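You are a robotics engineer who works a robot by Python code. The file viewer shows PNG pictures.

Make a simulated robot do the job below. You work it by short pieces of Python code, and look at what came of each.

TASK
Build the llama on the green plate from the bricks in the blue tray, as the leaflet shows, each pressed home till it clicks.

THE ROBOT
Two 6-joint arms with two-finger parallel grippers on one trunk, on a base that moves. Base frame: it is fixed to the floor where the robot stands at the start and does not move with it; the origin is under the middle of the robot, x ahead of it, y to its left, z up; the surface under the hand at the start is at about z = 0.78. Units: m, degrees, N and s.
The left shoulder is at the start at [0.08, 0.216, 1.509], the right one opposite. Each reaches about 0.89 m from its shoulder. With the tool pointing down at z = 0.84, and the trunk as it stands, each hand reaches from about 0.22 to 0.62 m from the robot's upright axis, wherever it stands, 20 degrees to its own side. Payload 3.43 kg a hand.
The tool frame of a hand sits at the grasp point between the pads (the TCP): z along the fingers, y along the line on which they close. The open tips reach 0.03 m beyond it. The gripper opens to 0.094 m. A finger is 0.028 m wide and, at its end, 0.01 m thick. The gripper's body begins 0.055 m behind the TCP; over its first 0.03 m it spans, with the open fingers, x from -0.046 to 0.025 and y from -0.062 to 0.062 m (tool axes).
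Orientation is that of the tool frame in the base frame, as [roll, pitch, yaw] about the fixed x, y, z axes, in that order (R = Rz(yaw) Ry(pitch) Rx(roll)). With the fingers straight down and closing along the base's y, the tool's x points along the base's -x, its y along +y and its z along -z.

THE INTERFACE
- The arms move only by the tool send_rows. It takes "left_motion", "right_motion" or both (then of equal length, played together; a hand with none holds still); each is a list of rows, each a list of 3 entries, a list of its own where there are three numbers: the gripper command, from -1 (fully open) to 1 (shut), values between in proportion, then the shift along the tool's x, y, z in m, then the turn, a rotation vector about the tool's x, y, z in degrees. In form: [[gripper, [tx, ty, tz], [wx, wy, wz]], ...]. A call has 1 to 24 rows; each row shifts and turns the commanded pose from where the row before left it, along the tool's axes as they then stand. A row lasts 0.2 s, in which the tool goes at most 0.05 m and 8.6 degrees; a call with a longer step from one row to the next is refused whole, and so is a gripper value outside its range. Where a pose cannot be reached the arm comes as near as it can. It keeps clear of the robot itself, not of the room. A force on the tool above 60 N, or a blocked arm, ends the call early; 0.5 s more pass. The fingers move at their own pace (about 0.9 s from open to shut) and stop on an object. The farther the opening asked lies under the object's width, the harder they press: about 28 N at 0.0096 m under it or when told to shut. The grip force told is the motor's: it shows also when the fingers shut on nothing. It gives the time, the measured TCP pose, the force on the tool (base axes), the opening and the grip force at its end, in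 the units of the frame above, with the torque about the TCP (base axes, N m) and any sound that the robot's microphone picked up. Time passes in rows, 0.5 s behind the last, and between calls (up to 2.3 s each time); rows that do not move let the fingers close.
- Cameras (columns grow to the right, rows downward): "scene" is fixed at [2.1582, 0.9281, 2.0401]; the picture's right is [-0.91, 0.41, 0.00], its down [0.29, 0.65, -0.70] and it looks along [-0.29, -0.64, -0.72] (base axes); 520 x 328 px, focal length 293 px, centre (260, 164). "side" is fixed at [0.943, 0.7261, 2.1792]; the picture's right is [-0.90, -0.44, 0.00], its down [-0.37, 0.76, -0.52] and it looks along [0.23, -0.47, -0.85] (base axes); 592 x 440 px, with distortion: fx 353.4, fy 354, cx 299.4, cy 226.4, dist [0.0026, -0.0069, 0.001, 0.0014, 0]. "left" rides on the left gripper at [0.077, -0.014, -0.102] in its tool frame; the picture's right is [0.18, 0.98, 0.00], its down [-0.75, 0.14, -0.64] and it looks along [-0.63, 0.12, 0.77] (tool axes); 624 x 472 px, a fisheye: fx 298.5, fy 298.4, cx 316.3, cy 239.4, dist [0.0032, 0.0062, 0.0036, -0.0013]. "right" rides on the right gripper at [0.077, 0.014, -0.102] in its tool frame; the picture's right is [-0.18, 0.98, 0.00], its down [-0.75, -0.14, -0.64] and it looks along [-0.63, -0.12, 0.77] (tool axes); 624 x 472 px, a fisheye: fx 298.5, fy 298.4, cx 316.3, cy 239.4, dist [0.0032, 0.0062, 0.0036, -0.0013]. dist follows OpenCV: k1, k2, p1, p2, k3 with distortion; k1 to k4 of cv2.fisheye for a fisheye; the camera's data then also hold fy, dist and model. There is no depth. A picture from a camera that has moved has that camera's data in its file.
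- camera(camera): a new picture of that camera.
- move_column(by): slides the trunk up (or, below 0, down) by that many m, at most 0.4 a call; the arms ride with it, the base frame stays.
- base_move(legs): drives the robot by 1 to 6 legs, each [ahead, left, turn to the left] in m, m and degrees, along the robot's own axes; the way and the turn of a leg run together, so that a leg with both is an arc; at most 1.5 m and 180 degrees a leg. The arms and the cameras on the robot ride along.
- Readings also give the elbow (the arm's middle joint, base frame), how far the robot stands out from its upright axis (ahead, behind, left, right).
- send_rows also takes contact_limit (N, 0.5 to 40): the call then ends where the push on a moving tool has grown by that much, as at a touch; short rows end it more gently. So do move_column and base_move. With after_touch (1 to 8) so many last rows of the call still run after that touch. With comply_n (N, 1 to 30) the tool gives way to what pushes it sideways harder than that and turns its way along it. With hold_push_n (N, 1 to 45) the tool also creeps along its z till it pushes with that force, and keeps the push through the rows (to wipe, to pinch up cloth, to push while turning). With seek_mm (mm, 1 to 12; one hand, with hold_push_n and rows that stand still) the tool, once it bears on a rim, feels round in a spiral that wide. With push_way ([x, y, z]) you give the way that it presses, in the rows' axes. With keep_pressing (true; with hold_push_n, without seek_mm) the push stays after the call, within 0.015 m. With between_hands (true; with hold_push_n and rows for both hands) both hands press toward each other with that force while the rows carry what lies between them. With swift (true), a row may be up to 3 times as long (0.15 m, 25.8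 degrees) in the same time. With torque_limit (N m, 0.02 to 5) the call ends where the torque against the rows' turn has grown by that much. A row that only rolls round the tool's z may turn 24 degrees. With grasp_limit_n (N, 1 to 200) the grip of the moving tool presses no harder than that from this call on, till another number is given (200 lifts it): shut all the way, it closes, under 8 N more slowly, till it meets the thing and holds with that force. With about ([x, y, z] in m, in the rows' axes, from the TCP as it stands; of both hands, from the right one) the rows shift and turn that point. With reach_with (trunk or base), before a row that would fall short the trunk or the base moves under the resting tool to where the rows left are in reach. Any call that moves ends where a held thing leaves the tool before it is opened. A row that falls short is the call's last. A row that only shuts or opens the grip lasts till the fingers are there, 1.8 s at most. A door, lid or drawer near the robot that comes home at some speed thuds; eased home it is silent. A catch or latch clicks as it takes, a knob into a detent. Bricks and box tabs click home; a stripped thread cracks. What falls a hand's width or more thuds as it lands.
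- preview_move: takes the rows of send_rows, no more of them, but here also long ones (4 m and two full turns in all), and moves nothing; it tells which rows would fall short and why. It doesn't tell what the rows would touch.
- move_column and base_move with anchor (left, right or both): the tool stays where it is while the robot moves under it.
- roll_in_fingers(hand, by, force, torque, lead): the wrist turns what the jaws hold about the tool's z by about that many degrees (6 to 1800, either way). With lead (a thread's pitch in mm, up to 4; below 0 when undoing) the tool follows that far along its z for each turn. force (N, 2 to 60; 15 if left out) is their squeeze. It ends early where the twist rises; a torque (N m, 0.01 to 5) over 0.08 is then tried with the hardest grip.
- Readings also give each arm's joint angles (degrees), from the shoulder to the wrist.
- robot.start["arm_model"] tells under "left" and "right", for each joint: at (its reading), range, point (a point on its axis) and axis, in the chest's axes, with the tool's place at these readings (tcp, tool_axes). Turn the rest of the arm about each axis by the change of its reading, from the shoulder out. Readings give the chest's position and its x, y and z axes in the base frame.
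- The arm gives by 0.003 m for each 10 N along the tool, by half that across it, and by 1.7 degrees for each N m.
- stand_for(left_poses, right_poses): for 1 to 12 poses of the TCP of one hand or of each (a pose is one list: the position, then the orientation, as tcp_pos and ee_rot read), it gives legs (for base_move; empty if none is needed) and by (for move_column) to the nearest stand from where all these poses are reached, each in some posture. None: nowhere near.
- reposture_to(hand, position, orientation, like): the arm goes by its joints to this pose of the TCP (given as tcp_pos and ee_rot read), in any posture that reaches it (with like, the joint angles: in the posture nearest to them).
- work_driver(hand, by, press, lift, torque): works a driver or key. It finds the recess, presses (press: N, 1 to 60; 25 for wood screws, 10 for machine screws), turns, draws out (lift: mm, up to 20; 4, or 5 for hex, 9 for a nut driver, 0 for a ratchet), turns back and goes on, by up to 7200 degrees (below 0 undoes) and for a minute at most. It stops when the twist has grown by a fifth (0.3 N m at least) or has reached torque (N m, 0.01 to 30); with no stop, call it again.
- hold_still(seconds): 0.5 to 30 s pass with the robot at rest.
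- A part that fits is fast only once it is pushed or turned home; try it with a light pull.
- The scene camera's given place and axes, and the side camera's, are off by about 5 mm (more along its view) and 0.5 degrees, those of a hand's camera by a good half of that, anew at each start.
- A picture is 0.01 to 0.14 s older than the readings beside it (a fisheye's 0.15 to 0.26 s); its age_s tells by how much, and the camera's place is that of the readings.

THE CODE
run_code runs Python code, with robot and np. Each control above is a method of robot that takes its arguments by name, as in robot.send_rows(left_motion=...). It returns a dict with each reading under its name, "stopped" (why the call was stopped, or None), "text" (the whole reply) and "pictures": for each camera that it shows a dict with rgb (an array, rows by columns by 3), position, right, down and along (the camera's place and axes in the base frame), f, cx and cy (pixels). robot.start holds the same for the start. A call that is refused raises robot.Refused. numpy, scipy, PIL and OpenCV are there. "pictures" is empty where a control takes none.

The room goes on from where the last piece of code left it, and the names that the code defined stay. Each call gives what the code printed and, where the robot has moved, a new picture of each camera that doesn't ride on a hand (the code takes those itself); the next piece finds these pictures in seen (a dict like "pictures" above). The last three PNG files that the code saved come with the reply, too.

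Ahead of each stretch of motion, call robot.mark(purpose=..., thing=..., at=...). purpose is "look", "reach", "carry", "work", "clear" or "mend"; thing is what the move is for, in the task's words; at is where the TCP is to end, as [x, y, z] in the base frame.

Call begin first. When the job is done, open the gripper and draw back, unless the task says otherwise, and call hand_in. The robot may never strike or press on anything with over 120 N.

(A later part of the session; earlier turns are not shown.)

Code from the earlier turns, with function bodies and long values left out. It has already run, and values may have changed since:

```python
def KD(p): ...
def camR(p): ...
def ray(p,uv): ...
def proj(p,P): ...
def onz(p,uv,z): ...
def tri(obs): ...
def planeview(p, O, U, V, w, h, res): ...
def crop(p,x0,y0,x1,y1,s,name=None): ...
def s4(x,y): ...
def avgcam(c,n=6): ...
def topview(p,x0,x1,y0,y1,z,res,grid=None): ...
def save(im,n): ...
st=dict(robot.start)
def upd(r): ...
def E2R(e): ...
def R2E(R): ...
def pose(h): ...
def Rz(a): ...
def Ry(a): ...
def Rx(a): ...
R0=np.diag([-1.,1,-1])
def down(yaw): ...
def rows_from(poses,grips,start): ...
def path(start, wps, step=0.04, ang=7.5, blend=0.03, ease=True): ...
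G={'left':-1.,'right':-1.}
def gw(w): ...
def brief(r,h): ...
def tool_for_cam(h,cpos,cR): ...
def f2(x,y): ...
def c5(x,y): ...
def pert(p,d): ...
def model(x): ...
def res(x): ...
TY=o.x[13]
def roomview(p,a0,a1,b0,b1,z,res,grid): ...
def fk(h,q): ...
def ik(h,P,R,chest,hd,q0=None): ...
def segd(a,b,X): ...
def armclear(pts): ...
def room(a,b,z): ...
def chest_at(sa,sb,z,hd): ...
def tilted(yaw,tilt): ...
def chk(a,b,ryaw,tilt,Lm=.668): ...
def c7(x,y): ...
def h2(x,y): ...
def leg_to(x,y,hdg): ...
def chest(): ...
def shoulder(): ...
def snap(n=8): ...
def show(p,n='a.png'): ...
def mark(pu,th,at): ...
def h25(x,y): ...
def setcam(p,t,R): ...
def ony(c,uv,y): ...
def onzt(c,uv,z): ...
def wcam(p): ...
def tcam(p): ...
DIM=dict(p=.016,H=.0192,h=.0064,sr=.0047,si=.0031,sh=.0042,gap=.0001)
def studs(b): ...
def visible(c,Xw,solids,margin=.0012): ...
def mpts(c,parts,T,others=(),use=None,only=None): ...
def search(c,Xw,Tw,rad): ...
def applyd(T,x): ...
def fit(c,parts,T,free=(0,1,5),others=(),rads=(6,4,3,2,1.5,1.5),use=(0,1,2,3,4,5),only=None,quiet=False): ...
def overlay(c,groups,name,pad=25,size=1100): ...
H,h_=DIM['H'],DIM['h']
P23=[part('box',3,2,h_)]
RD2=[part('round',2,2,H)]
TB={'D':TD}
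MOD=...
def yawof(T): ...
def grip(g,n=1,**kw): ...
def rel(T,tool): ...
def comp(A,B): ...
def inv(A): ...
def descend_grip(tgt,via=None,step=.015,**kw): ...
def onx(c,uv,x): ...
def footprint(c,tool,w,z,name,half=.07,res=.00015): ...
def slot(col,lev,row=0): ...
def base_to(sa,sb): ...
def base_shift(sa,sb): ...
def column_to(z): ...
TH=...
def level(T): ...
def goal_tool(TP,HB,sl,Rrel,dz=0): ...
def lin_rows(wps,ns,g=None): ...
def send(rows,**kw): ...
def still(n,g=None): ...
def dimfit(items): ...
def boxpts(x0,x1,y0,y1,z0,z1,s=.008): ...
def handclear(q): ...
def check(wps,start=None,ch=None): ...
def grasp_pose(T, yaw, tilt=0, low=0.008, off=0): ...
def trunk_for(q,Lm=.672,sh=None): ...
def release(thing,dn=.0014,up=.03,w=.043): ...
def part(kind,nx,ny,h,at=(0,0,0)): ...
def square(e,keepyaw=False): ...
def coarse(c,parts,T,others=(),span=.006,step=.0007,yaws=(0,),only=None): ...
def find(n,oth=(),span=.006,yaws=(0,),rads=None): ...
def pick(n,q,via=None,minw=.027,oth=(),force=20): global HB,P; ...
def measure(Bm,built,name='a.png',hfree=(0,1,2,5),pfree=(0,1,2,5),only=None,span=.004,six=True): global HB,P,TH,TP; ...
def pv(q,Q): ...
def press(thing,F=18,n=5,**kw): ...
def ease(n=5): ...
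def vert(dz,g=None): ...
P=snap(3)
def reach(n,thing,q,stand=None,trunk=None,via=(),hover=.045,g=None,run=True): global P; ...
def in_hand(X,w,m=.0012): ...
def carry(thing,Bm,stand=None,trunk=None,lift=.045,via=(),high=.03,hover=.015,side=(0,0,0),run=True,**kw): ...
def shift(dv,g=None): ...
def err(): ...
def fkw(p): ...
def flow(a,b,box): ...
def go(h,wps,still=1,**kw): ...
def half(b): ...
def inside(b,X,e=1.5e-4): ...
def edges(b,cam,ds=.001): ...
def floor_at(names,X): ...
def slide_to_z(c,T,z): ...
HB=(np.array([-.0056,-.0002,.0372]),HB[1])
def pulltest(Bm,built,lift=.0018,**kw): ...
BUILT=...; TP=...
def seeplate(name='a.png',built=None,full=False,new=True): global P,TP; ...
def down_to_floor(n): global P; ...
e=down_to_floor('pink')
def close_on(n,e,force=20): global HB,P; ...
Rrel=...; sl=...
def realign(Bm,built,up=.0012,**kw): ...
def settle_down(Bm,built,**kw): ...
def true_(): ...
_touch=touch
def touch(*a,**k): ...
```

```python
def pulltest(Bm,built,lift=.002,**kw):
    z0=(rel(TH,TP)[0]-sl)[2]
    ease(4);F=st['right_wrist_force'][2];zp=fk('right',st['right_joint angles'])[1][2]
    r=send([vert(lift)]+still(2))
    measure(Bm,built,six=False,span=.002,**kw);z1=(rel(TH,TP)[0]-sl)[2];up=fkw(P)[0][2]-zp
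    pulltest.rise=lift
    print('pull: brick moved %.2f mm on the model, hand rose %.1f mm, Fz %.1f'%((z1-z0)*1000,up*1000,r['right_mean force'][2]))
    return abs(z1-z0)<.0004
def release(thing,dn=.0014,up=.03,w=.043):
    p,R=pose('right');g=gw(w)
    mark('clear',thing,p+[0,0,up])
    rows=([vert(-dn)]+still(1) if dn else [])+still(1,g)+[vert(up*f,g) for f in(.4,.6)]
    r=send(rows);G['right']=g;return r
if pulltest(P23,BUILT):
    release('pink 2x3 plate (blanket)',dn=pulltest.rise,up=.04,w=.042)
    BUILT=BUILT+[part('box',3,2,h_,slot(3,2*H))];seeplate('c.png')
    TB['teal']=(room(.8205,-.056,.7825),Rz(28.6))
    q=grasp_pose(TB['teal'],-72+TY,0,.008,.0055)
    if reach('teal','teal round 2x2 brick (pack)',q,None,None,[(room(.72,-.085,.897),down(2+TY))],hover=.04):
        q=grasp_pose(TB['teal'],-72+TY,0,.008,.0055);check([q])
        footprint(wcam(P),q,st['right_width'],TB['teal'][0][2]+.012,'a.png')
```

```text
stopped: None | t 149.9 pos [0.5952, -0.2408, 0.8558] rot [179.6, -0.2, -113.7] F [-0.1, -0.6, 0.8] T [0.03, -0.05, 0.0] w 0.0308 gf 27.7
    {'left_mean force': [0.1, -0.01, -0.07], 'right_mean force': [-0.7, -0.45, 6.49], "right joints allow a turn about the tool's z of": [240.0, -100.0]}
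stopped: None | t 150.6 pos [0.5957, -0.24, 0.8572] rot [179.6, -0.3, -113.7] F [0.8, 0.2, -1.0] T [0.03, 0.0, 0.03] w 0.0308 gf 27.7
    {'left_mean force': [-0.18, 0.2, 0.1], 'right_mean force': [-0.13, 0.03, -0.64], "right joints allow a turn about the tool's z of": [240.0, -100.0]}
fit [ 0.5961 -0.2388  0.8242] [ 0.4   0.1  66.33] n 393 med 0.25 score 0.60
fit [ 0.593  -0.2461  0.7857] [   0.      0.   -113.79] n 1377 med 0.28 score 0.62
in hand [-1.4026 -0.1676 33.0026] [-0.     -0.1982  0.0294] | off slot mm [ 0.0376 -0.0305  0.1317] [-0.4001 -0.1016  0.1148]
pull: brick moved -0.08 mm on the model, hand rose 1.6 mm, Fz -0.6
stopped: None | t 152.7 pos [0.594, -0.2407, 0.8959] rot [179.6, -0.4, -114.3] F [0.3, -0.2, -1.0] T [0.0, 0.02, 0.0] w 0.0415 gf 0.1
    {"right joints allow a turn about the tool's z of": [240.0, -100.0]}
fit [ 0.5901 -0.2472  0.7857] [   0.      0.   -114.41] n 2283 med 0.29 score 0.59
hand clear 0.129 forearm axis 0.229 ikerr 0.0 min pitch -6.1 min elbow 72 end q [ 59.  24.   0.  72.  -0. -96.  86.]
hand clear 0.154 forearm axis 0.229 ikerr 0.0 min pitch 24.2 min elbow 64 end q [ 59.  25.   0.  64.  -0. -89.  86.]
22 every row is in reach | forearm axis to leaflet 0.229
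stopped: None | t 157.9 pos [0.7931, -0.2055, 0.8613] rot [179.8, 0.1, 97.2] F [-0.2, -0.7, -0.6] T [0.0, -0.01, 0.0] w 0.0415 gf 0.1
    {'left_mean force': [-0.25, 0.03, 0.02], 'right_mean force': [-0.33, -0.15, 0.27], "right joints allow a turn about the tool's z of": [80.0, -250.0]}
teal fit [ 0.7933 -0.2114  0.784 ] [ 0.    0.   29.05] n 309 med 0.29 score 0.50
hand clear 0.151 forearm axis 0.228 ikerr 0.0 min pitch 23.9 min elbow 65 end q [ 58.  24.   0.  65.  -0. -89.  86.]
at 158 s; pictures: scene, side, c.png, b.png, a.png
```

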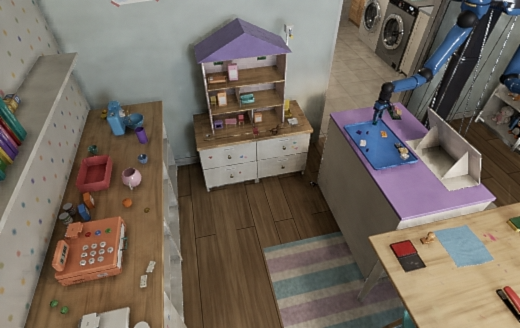

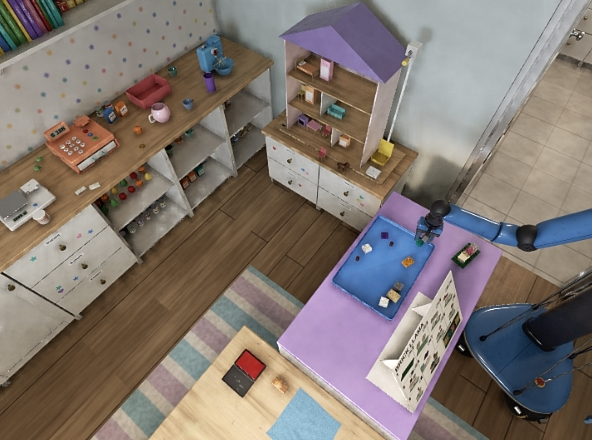

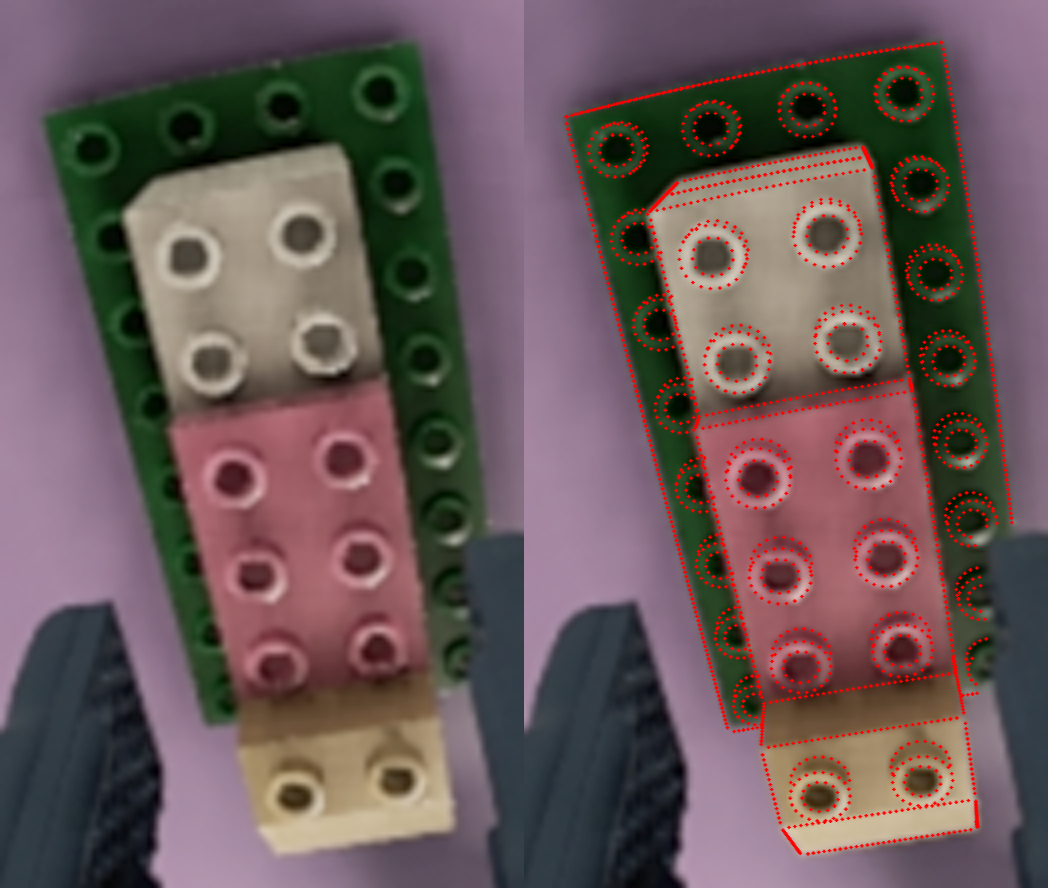

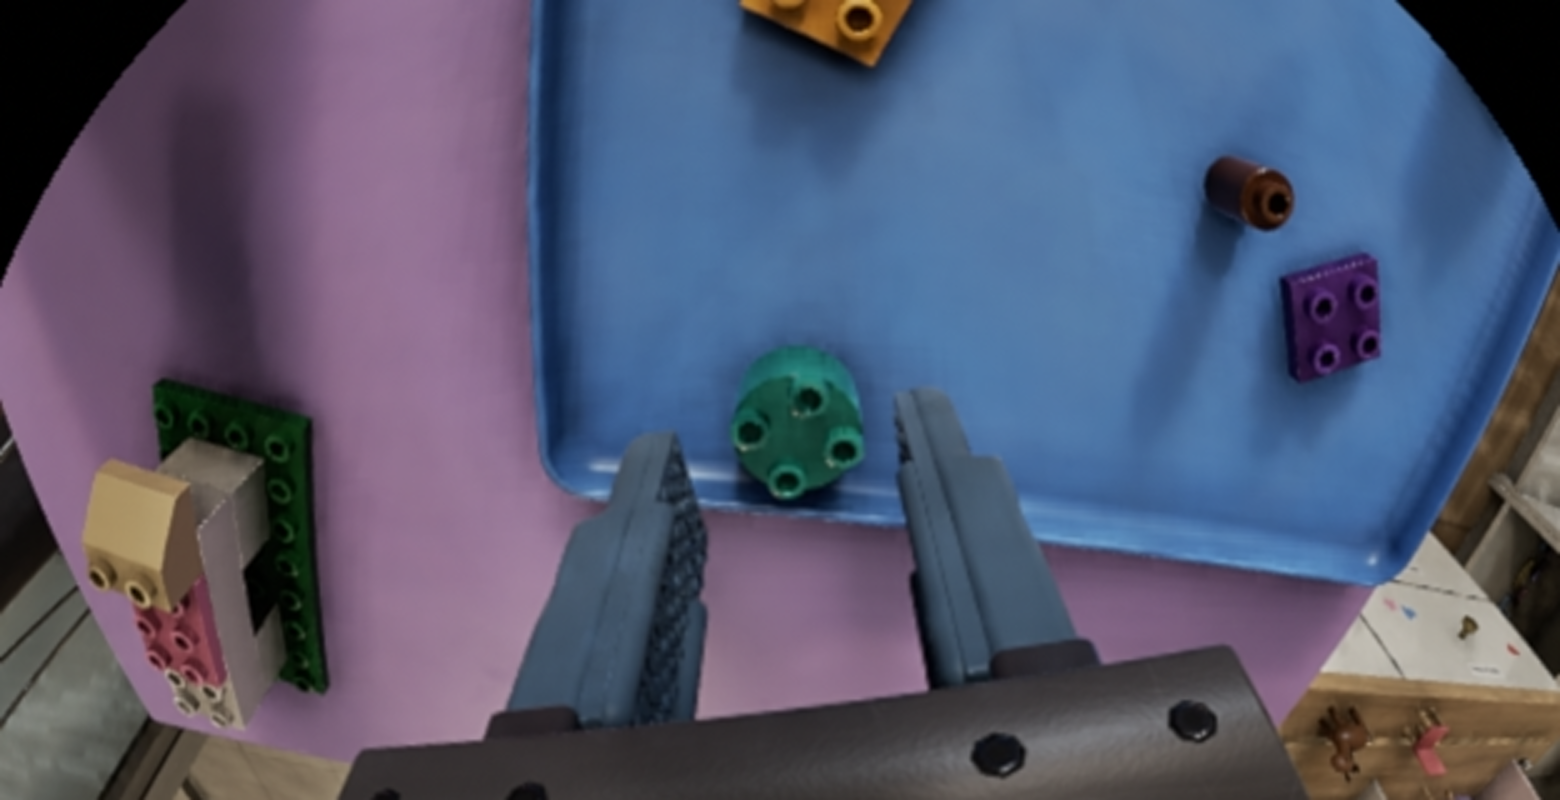

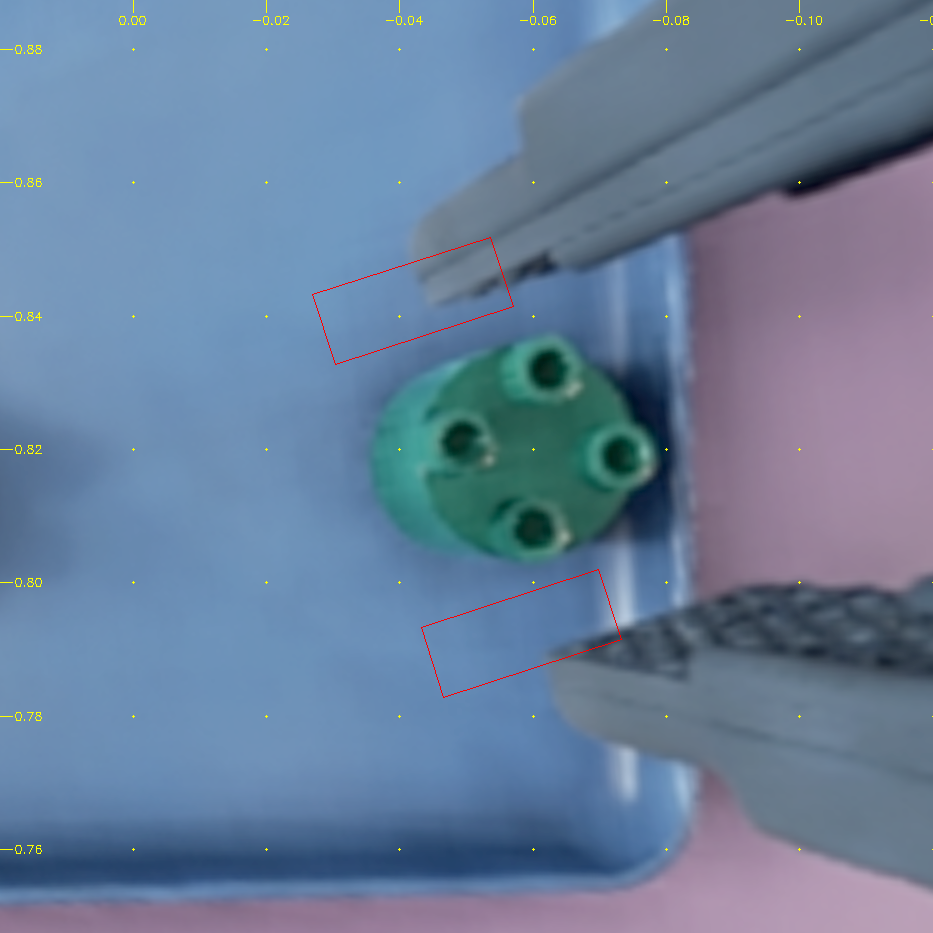

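```python
find('purple');TB['e2']=(np.array([.9062,-.1513,.783]),TB['e2'][1]);find('e2')
for r_ in(.015,.0153,.0156,.0159):
    DIM['r2']=r_;TB['teal']=(np.r_[TB['teal'][0][:2],.783],TB['teal'][1]);print(r_,end=' ');find('teal')
DIM['r2']=.0153;find('teal');overlay(wcam(P),[(RD2,TB['teal'])],'b.png',10)
```

```text
purple fit [ 0.9487 -0.1833  0.7809] [ 0.    0.   20.99] n 394 med 0.22 score 0.67
e2 fit [ 0.905  -0.1503  0.7841] [  0.     0.   -11.06] n 139 med 0.28 score 0.61
0.015 teal fit [ 0.7933 -0.2106  0.7855] [ 0.    0.   29.07] n 303 med 0.36 score 0.45
0.0153 teal fit [ 0.7933 -0.2114  0.784 ] [ 0.    0.   29.03] n 309 med 0.29 score 0.50
0.0156 teal fit [ 0.7933 -0.2122  0.7826] [ 0.    0.   28.97] n 319 med 0.25 score 0.52
0.0159 teal fit [ 0.7933 -0.2131  0.7807] [ 0.    0.   28.97] n 328 med 0.28 score 0.51
teal fit [ 0.7933 -0.2114  0.784 ] [ 0.    0.   29.06] n 309 med 0.29 score 0.50
at 158 s; pictures: b.png
```

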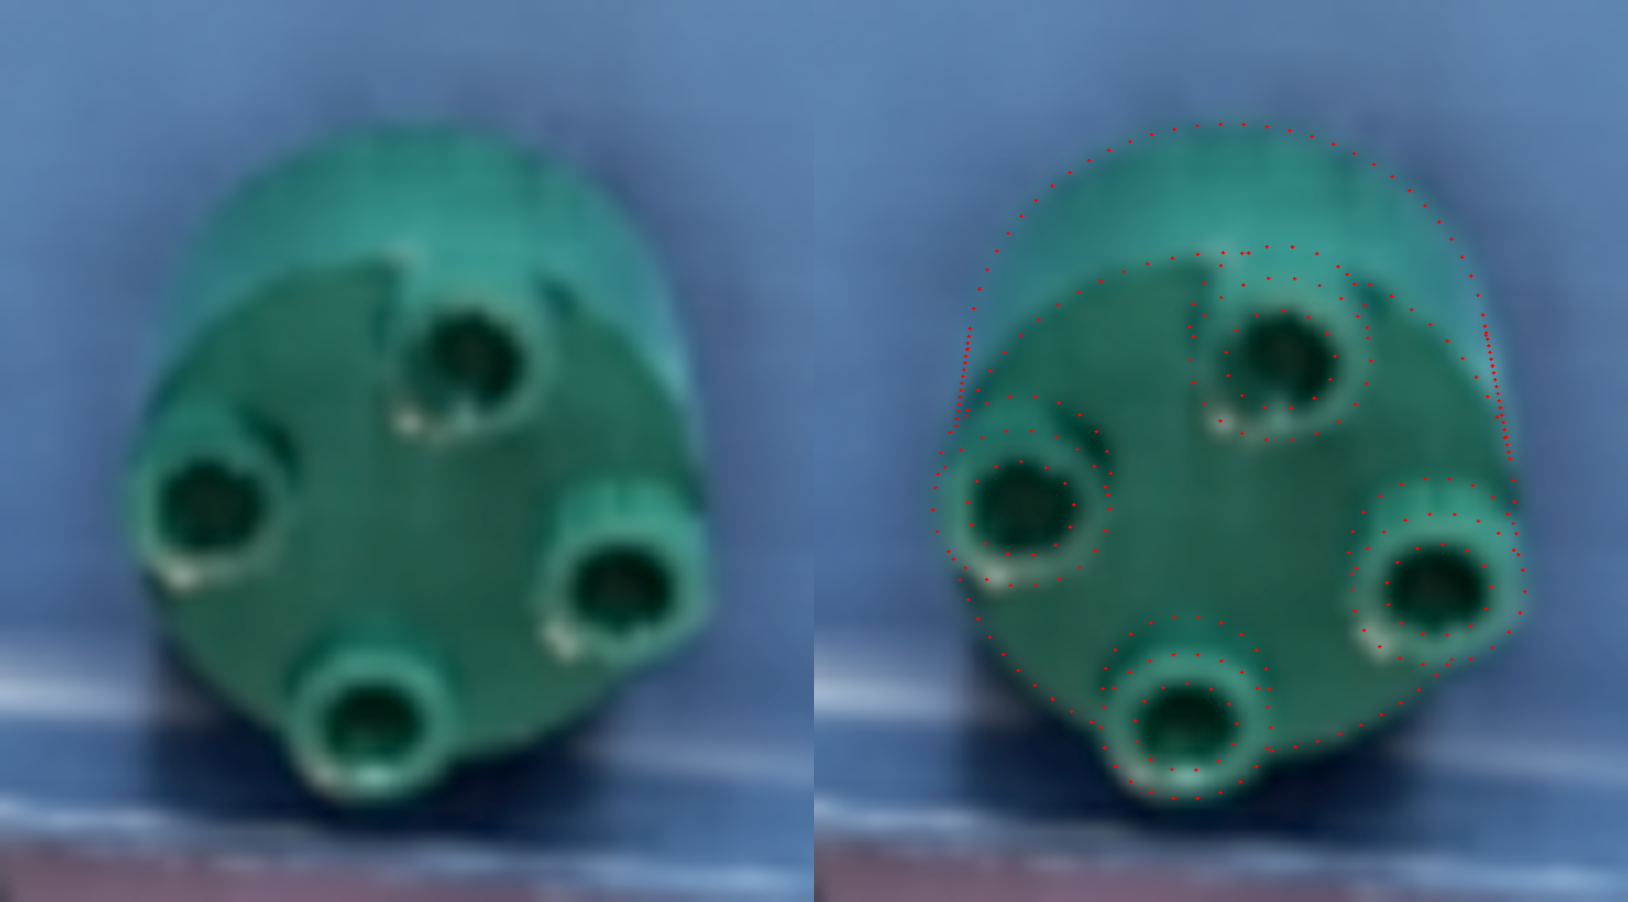

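```python
DIM['r2']=.0156;find('teal')
q=grasp_pose(TB['teal'],-70+TY,0,.009,.0055)
if go('right',[q],preview=True): ok=pick('teal',q,[(q[0]+[0,0,.022],q[1])])
find('purple');T_=coarse(wcam(P),BUILT,TP);fit(wcam(P),BUILT,T_,free=(0,1,2,5),rads=(3,2,1.5));print(TB['teal'][0])
```

```text
teal fit [ 0.7933 -0.2122  0.7826] [ 0.    0.   28.97] n 319 med 0.25 score 0.52
3 every row is in reach | forearm axis to leaflet 0.228
stopped: None | t 160.3 pos [0.7935, -0.2084, 0.8207] rot [179.9, -0.1, 98.9] F [0.4, 0.3, -0.6] T [0.0, -0.02, 0.01] w 0.0415 gf 0.1
    {'left_mean force': [-0.05, -0.06, 0.03], 'right_mean force': [-0.04, -0.02, -0.04], "right joints allow a turn about the tool's z of": [80.0, -250.0]}
teal fit [ 0.7936 -0.2131  0.782 ] [ 0.    0.   28.73] n 316 med 0.30 score 0.47
between fingers [-4.7285 -0.656  38.6659]
stopped: None | t 161.3 pos [0.7934, -0.2079, 0.8204] rot [179.9, -0.1, 98.9] F [-0.1, -0.4, -0.1] T [-0.01, 0.02, 0.0] w 0.0306 gf 18.2
    {'left_mean force': [-0.13, 0.04, 0.0], 'right_mean force': [0.0, 0.08, 0.24], "right joints allow a turn about the tool's z of": [80.0, -250.0]}
fit [ 0.7941 -0.2137  0.7814] [-0.03 -0.09 28.49] n 249 med 0.32 score 0.44
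in hand [-5.9263 -0.3185 38.979 ] [ -0.0946   0.0337 109.5893]
purple fit [ 0.9475 -0.184   0.7803] [ 0.    0.   20.85] n 380 med 0.27 score 0.67
fit [ 0.5915 -0.2481  0.7827] [   0.     0.  -113.8] n 2011 med 0.37 score 0.42
[ 0.7936 -0.2131  0.782 ]
at 161 s; pictures: scene, side, a.png
```

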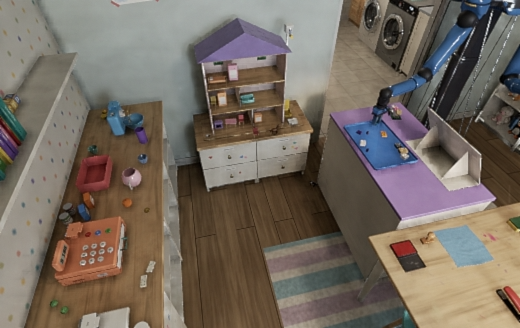

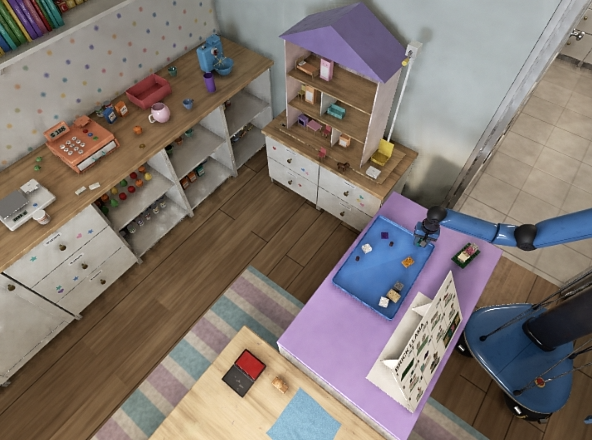

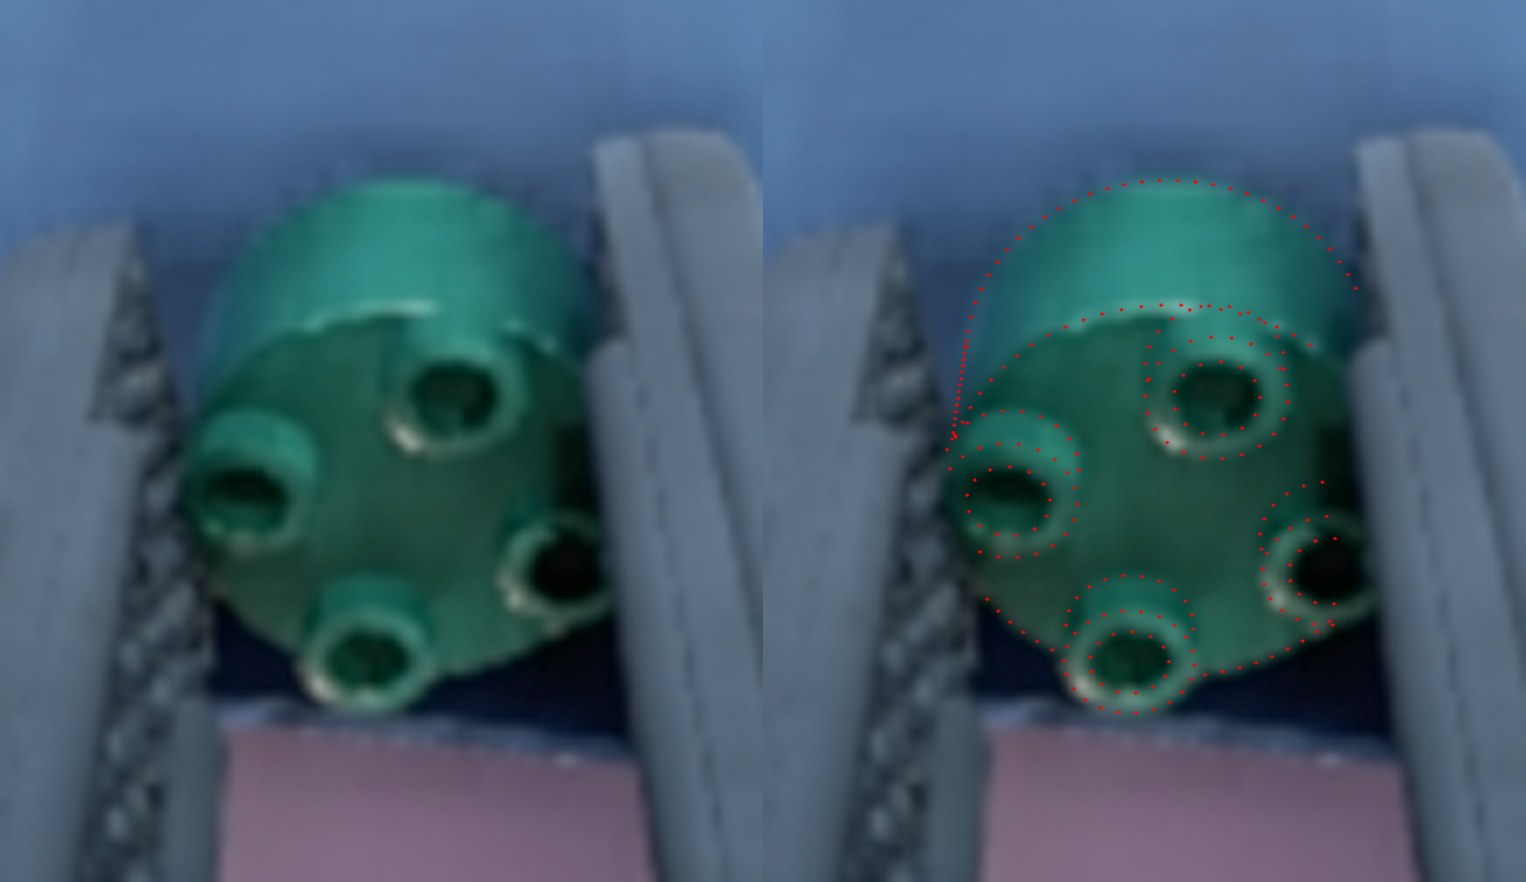

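```python
sl=slot(2.5,2*H+h_);Rrel=Rz(270);print(R2E(goal_tool(TP,HB,sl,Rrel)[1]))
def carry(thing,Bm,stand=None,trunk=None,lift=.045,via=(),high=.03,hover=.015,side=(0,0,0),run=True,liftR=None,**kw):
    cc,hh=chest();d=base_shift(*stand) if stand else np.zeros(3);tz=cc[2] if trunk is None else trunk
    p0,Rn=pose('right');g1=goal_tool(TP,HB,sl+side,Rrel,high);g2=goal_tool(TP,HB,sl+side,Rrel,hover);g3=goal_tool(TP,HB,sl,Rrel,-.01)
    w=([] if trunk and tz-cc[2]>.03 else [(p0+[0,0,lift],Rn)])+list(via)+[(g1[0]-d,g1[1])]+([] if stand else [g2])
    c1=np.r_[cc[:2],tz];check(w,(p0+c1-cc,Rn),c1);check([g3],g1,c1+d)
    if not run: return
    mark('carry',thing,goal_tool(TP,HB,sl,Rrel)[0])
    if trunk and column_to(trunk)['stopped']: return False
    if not go('right',w,preview=True): return False
    if go('right',w,blend=.025,step=.04,ang=8.3,still=0 if stand else 1)['stopped']: return False
    if stand:
        if base_to(*stand)['stopped']: return False
        if not go('right',[g2],preview=True): return False
        if go('right',[g2],step=.015)['stopped']: return False
    measure(Bm,BUILT,span=.006,**kw);return True
carry('teal round 2x2 brick (pack)',RD2,lift=.035,via=[(room(.72,-.09,.895),down(-15))],high=.032,hover=.022,side=(.002,0,0))
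```

```text
[ 180.       -0.1004 -133.9949]
hand clear 0.131 forearm axis 0.230 ikerr 0.0 min pitch -7.7 min elbow 68 end q [  63.   -8.    0.  118.   -0. -110.  -48.]
hand clear 0.195 forearm axis 0.273 ikerr 0.0 min pitch -8.5 min elbow 113 end q [  62.   -9.    0.  113.   -0. -104.  -47.]
20 every row is in reach | forearm axis to leaflet 0.230
stopped: None | t 165.6 pos [0.5911, -0.2374, 0.8899] rot [179.8, -0.3, -133.9] F [0.6, -0.7, 0.8] T [0.0, -0.02, 0.01] w 0.0306 gf 18.4
    {'left_mean force': [-0.05, 0.2, -0.13], 'right_mean force': [0.46, 0.06, -0.1], "right joints allow a turn about the tool's z of": [220.0, -120.0]}
fit [ 0.5955 -0.233   0.85  ] [  0.12  -0.26 156.33] n 250 med 0.27 score 0.49
fit [ 0.5956 -0.2331  0.8497] [  1.29  -0.19 156.07] n 252 med 0.26 score 0.53
fit [ 0.591  -0.2465  0.7838] [   0.      0.   -114.15] n 1965 med 0.32 score 0.53
fit [ 0.591  -0.2463  0.7837] [  -0.48    0.21 -114.13] n 1965 med 0.26 score 0.59
in hand [-6.4655 -0.2804 39.8205] [ -0.0913   0.0361 110.2357] | off slot mm [ 1.8455 -1.3608 21.3963] [-0.2553 -0.121   0.4896]
at 166 s; pictures: scene, side, a.png
```

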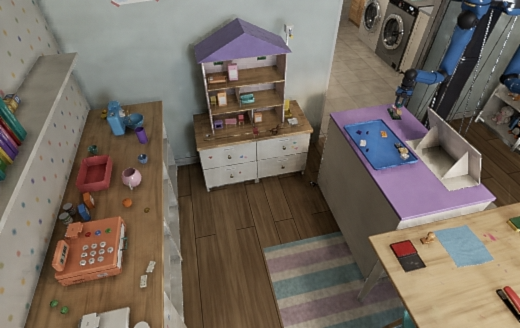

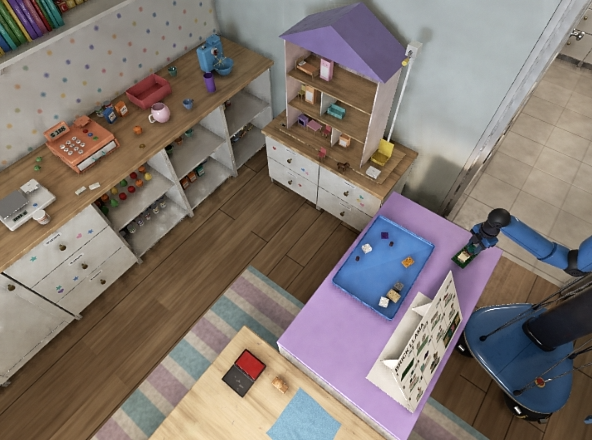

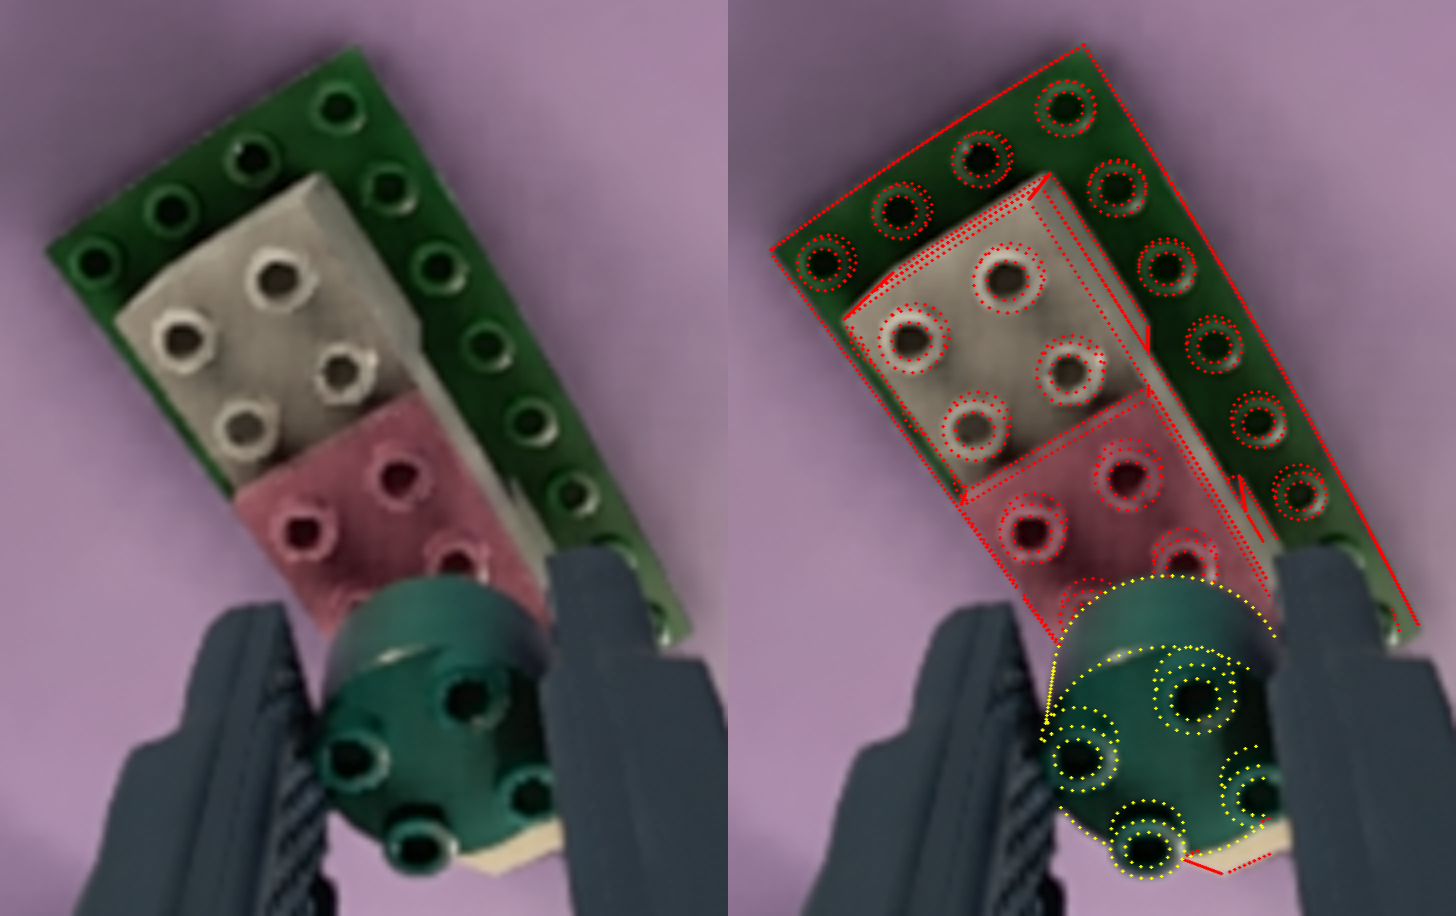

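```python
c=wcam(P);TH=fit(c,RD2,slide_to_z(c,TH,TH[0][2]+.0006),rads=(1.5,1.5));HB=rel(TH,P['tool']);print(HB[0])
if touch(RD2,BUILT,pre=[(.001,0,.013)],hfree=(0,1,5)):
    r=press('teal round 2x2 brick (pack)',20,5)
    measure(RD2,BUILT,span=.002,hfree=(0,1,5))
```

```text
fit [ 0.5952 -0.2332  0.8506] [  0.12  -0.26 156.3 ] n 250 med 0.29 score 0.48
[-0.0061 -0.0002  0.0392]
stopped: stopped in row 9 (right hand): the force on the tool changed by as much as was asked; the commanded pose now lies on the row's line, as far along as the tool got | t 168.0 pos [0.5945, -0.2359, 0.8711] rot [-180.0, 0.1, -134.2] F [0.2, 0.4, 0.1] T [-0.01, -0.01, 0.01] w 0.0306 gf 18.1
    {"right joints allow a turn about the tool's z of": [220.0, -120.0], 'stopped in row 9 (right hand)': "the force on the tool changed by as much as was asked; the commanded pose now lies on the row's line, as far along as the tool got"}
fit [ 0.5989 -0.2316  0.8319] [ -0.19   0.07 155.99] n 250 med 0.32 score 0.41
fit [ 0.5923 -0.2462  0.7838] [   0.      0.   -114.09] n 1879 med 0.29 score 0.56
in hand [-6.1384 -0.1669 39.2229] [ -0.0915   0.036  110.1885] | off slot mm [-0.0317  0.0964  3.302 ] [0.0705 0.1853 0.0745]
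stopped: None | t 169.1 pos [0.5934, -0.2367, 0.8685] rot [-179.7, 0.3, -134.3] F [-1.0, -0.6, 19.6] T [0.01, 0.15, -0.03] w 0.0302 gf 27.5
    {'left_mean force': [-0.03, -0.09, 0.02], 'right_mean force': [-0.67, 0.07, 12.31], "right joints allow a turn about the tool's z of": [220.0, -120.0], 'heard': 'click'}
fit [ 0.5981 -0.2324  0.8293] [ -0.27   0.42 155.99] n 246 med 0.30 score 0.40
fit [ 0.5982 -0.2328  0.8289] [  1.47   0.76 155.54] n 239 med 0.31 score 0.43
fit [ 0.5915 -0.247   0.7844] [   0.     0.  -114.2] n 1858 med 0.28 score 0.55
fit [ 0.5915 -0.247   0.7844] [  -0.13    0.15 -114.15] n 1856 med 0.27 score 0.56
in hand [-6.1682 -0.1122 39.2228] [ -0.0921   0.0357 110.2881] | off slot mm [-0.0957  0.0081  0.0811] [0.4211 0.2695 0.186 ]
at 169 s; pictures: scene, side, a.png
```

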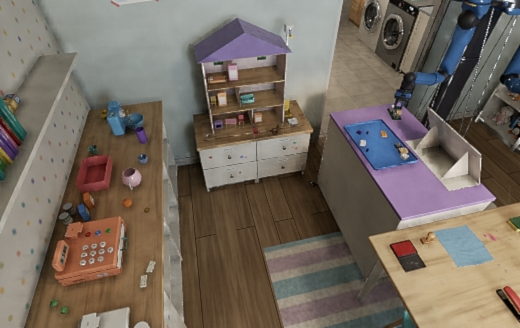

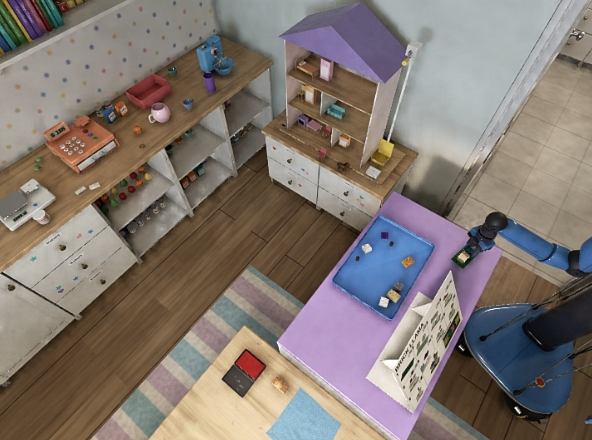

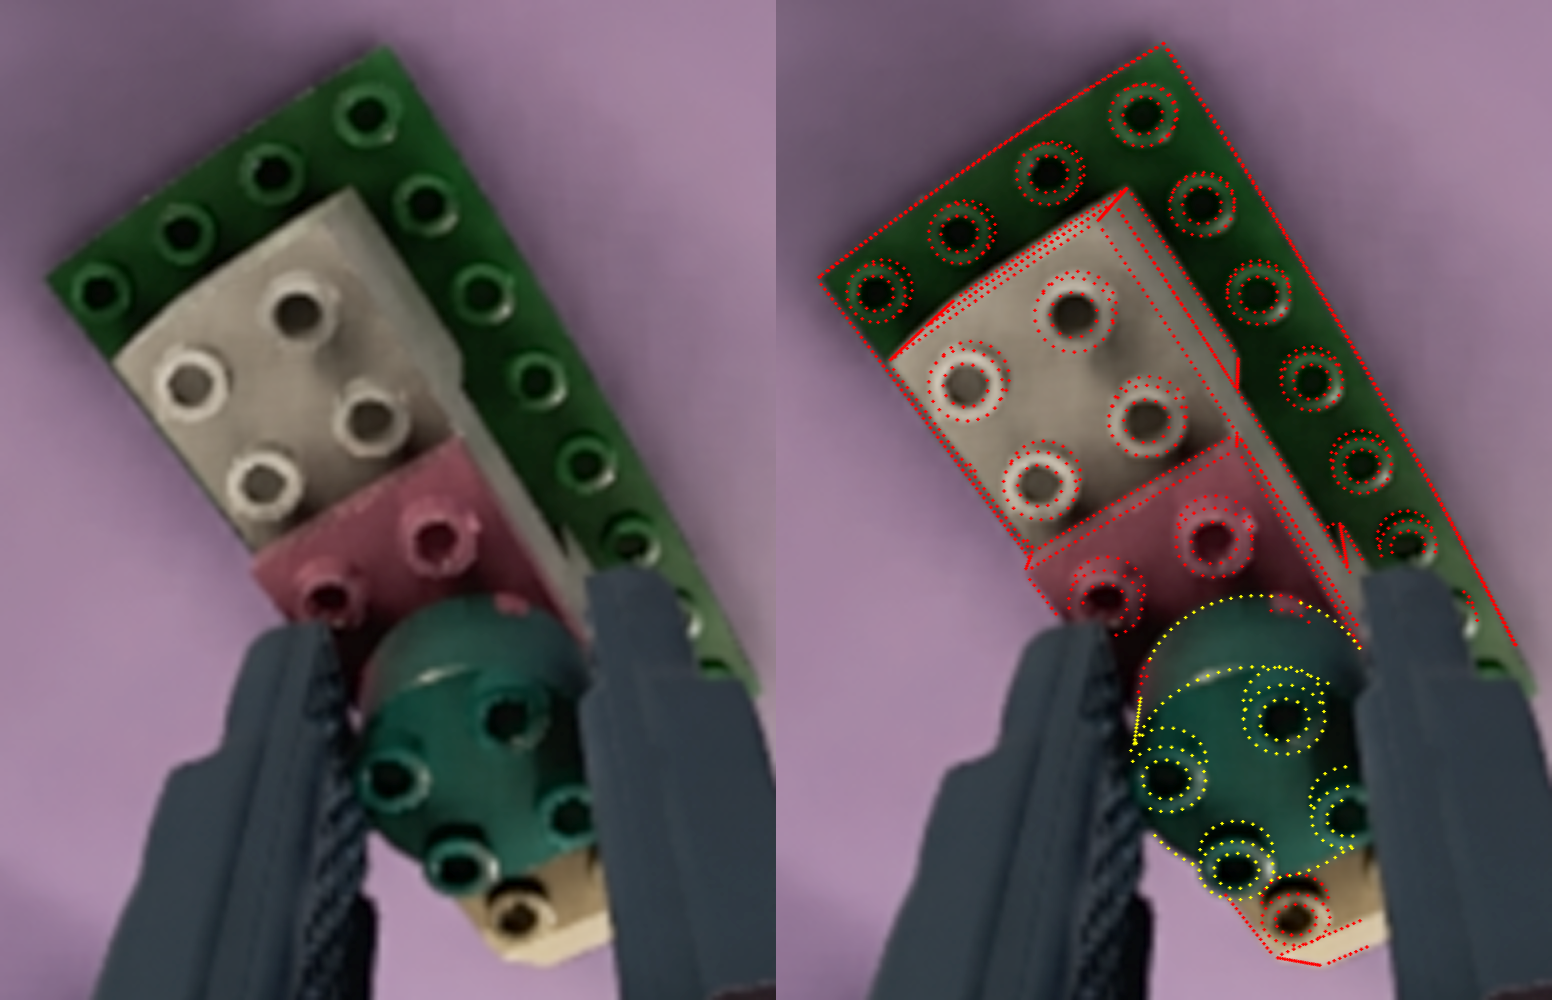

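```python
if pulltest(RD2,BUILT,hfree=(0,1,5)):
    release('teal round 2x2 brick (pack)',dn=pulltest.rise,up=.034,w=.039)
    BUILT=BUILT+[part('round',2,2,H,slot(2.5,2*H+h_))];seeplate('c.png')
    TB['C']=(np.array([.998,-.0804,.7828]),TB['C'][1])
    q=grasp_pose(TB['C'],yawof(TB['C']),0,.007)
    if reach('C','white 2x2 brick (lower neck)',q,(.378,-.03),1.25,[(room(.84,.03,.905),down(52))],hover=.04,g=gw(.045)):
        q=grasp_pose(TB['C'],yawof(TB['C']),0,.007);check([q])
        footprint(wcam(P),q,st['right_width'],TB['C'][0][2]+.012,'a.png')
```

```text
stopped: None | t 170.1 pos [0.5933, -0.2371, 0.8682] rot [-179.8, 0.1, -134.2] F [-0.5, 0.9, 1.3] T [0.05, -0.04, 0.04] w 0.0302 gf 27.6
    {'left_mean force': [0.12, 0.09, -0.08], 'right_mean force': [-0.65, 0.36, 5.32], "right joints allow a turn about the tool's z of": [220.0, -120.0]}
stopped: None | t 170.8 pos [0.5931, -0.237, 0.87] rot [-179.8, 0.0, -134.2] F [0.1, 0.6, -1.3] T [-0.01, 0.01, -0.01] w 0.0302 gf 27.6
    {'left_mean force': [0.4, -0.57, -0.16], 'right_mean force': [-0.07, 0.09, -0.4], "right joints allow a turn about the tool's z of": [220.0, -120.0]}
fit [ 0.5976 -0.2328  0.8308] [ -0.02   0.22 156.1 ] n 246 med 0.29 score 0.40
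fit [ 0.5909 -0.2475  0.786 ] [   0.      0.   -114.05] n 1858 med 0.30 score 0.53
in hand [-6.1625 -0.11   39.2228] [ -0.0922   0.0357 110.2962] | off slot mm [-0.2183  0.1159 -0.0582] [0.2233 0.0228 0.1464]
pull: brick moved -0.14 mm on the model, hand rose 1.1 mm, Fz -0.4
stopped: None | t 172.5 pos [0.5945, -0.2373, 0.9012] rot [-179.7, 0.1, -134.2] F [0.1, -0.3, -0.5] T [-0.02, 0.01, 0.0] w 0.0396 gf 0.1
    {"right joints allow a turn about the tool's z of": [220.0, -120.0]}
fit [ 0.5912 -0.2466  0.7853] [   0.      0.   -114.14] n 2427 med 0.31 score 0.53
hand clear 0.055 forearm axis 0.129 ikerr 0.0 min pitch -3.8 min elbow 43 end q [ 59.  54.   0.  43.  -0. -97. -52.]
hand clear 0.248 forearm axis 0.110 ikerr 0.0 min pitch 53.6 min elbow 34 end q [ 59.  55.   0.  34.  -0. -89. -52.]
stopped: None | t 174.4 pos [0.6683, -0.1059, 0.9019] rot [-179.7, 0.1, -134.0] F [-0.1, -0.7, 0.8] T [0.02, -0.01, 0.0] w 0.0396 gf 0.0
shoulder [ 0.3771 -0.0276  1.3846] 72.31966618640301
11 every row is in reach | forearm axis to leaflet 0.128
stopped: None | t 176.8 pos [0.9977, -0.081, 0.9943] rot [179.9, 0.0, -126.1] F [-0.2, 0.1, -0.3] T [0.03, -0.02, 0.01] w 0.0455 gf 0.0
    {"right joints allow a turn about the tool's z of": [220.0, -120.0]}
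stopped: None | t 178.9 pos [0.999, -0.0818, 0.8627] rot [180.0, 0.1, -126.1] F [-0.2, 0.4, 0.0] T [0.0, -0.04, -0.01] w 0.0455 gf 0.2
chest [0.1395, -0.0648, 1.2516]
C fit [ 0.998  -0.0807  0.7821] [ 0.    0.   54.18] n 393 med 0.18 score 0.78
hand clear 0.248 forearm axis 0.109 ikerr 0.0 min pitch 53.2 min elbow 35 end q [ 60.  54.   0.  35.  -0. -89. -53.]
at 179 s; pictures: scene, side, c.png, b.png, a.png
```

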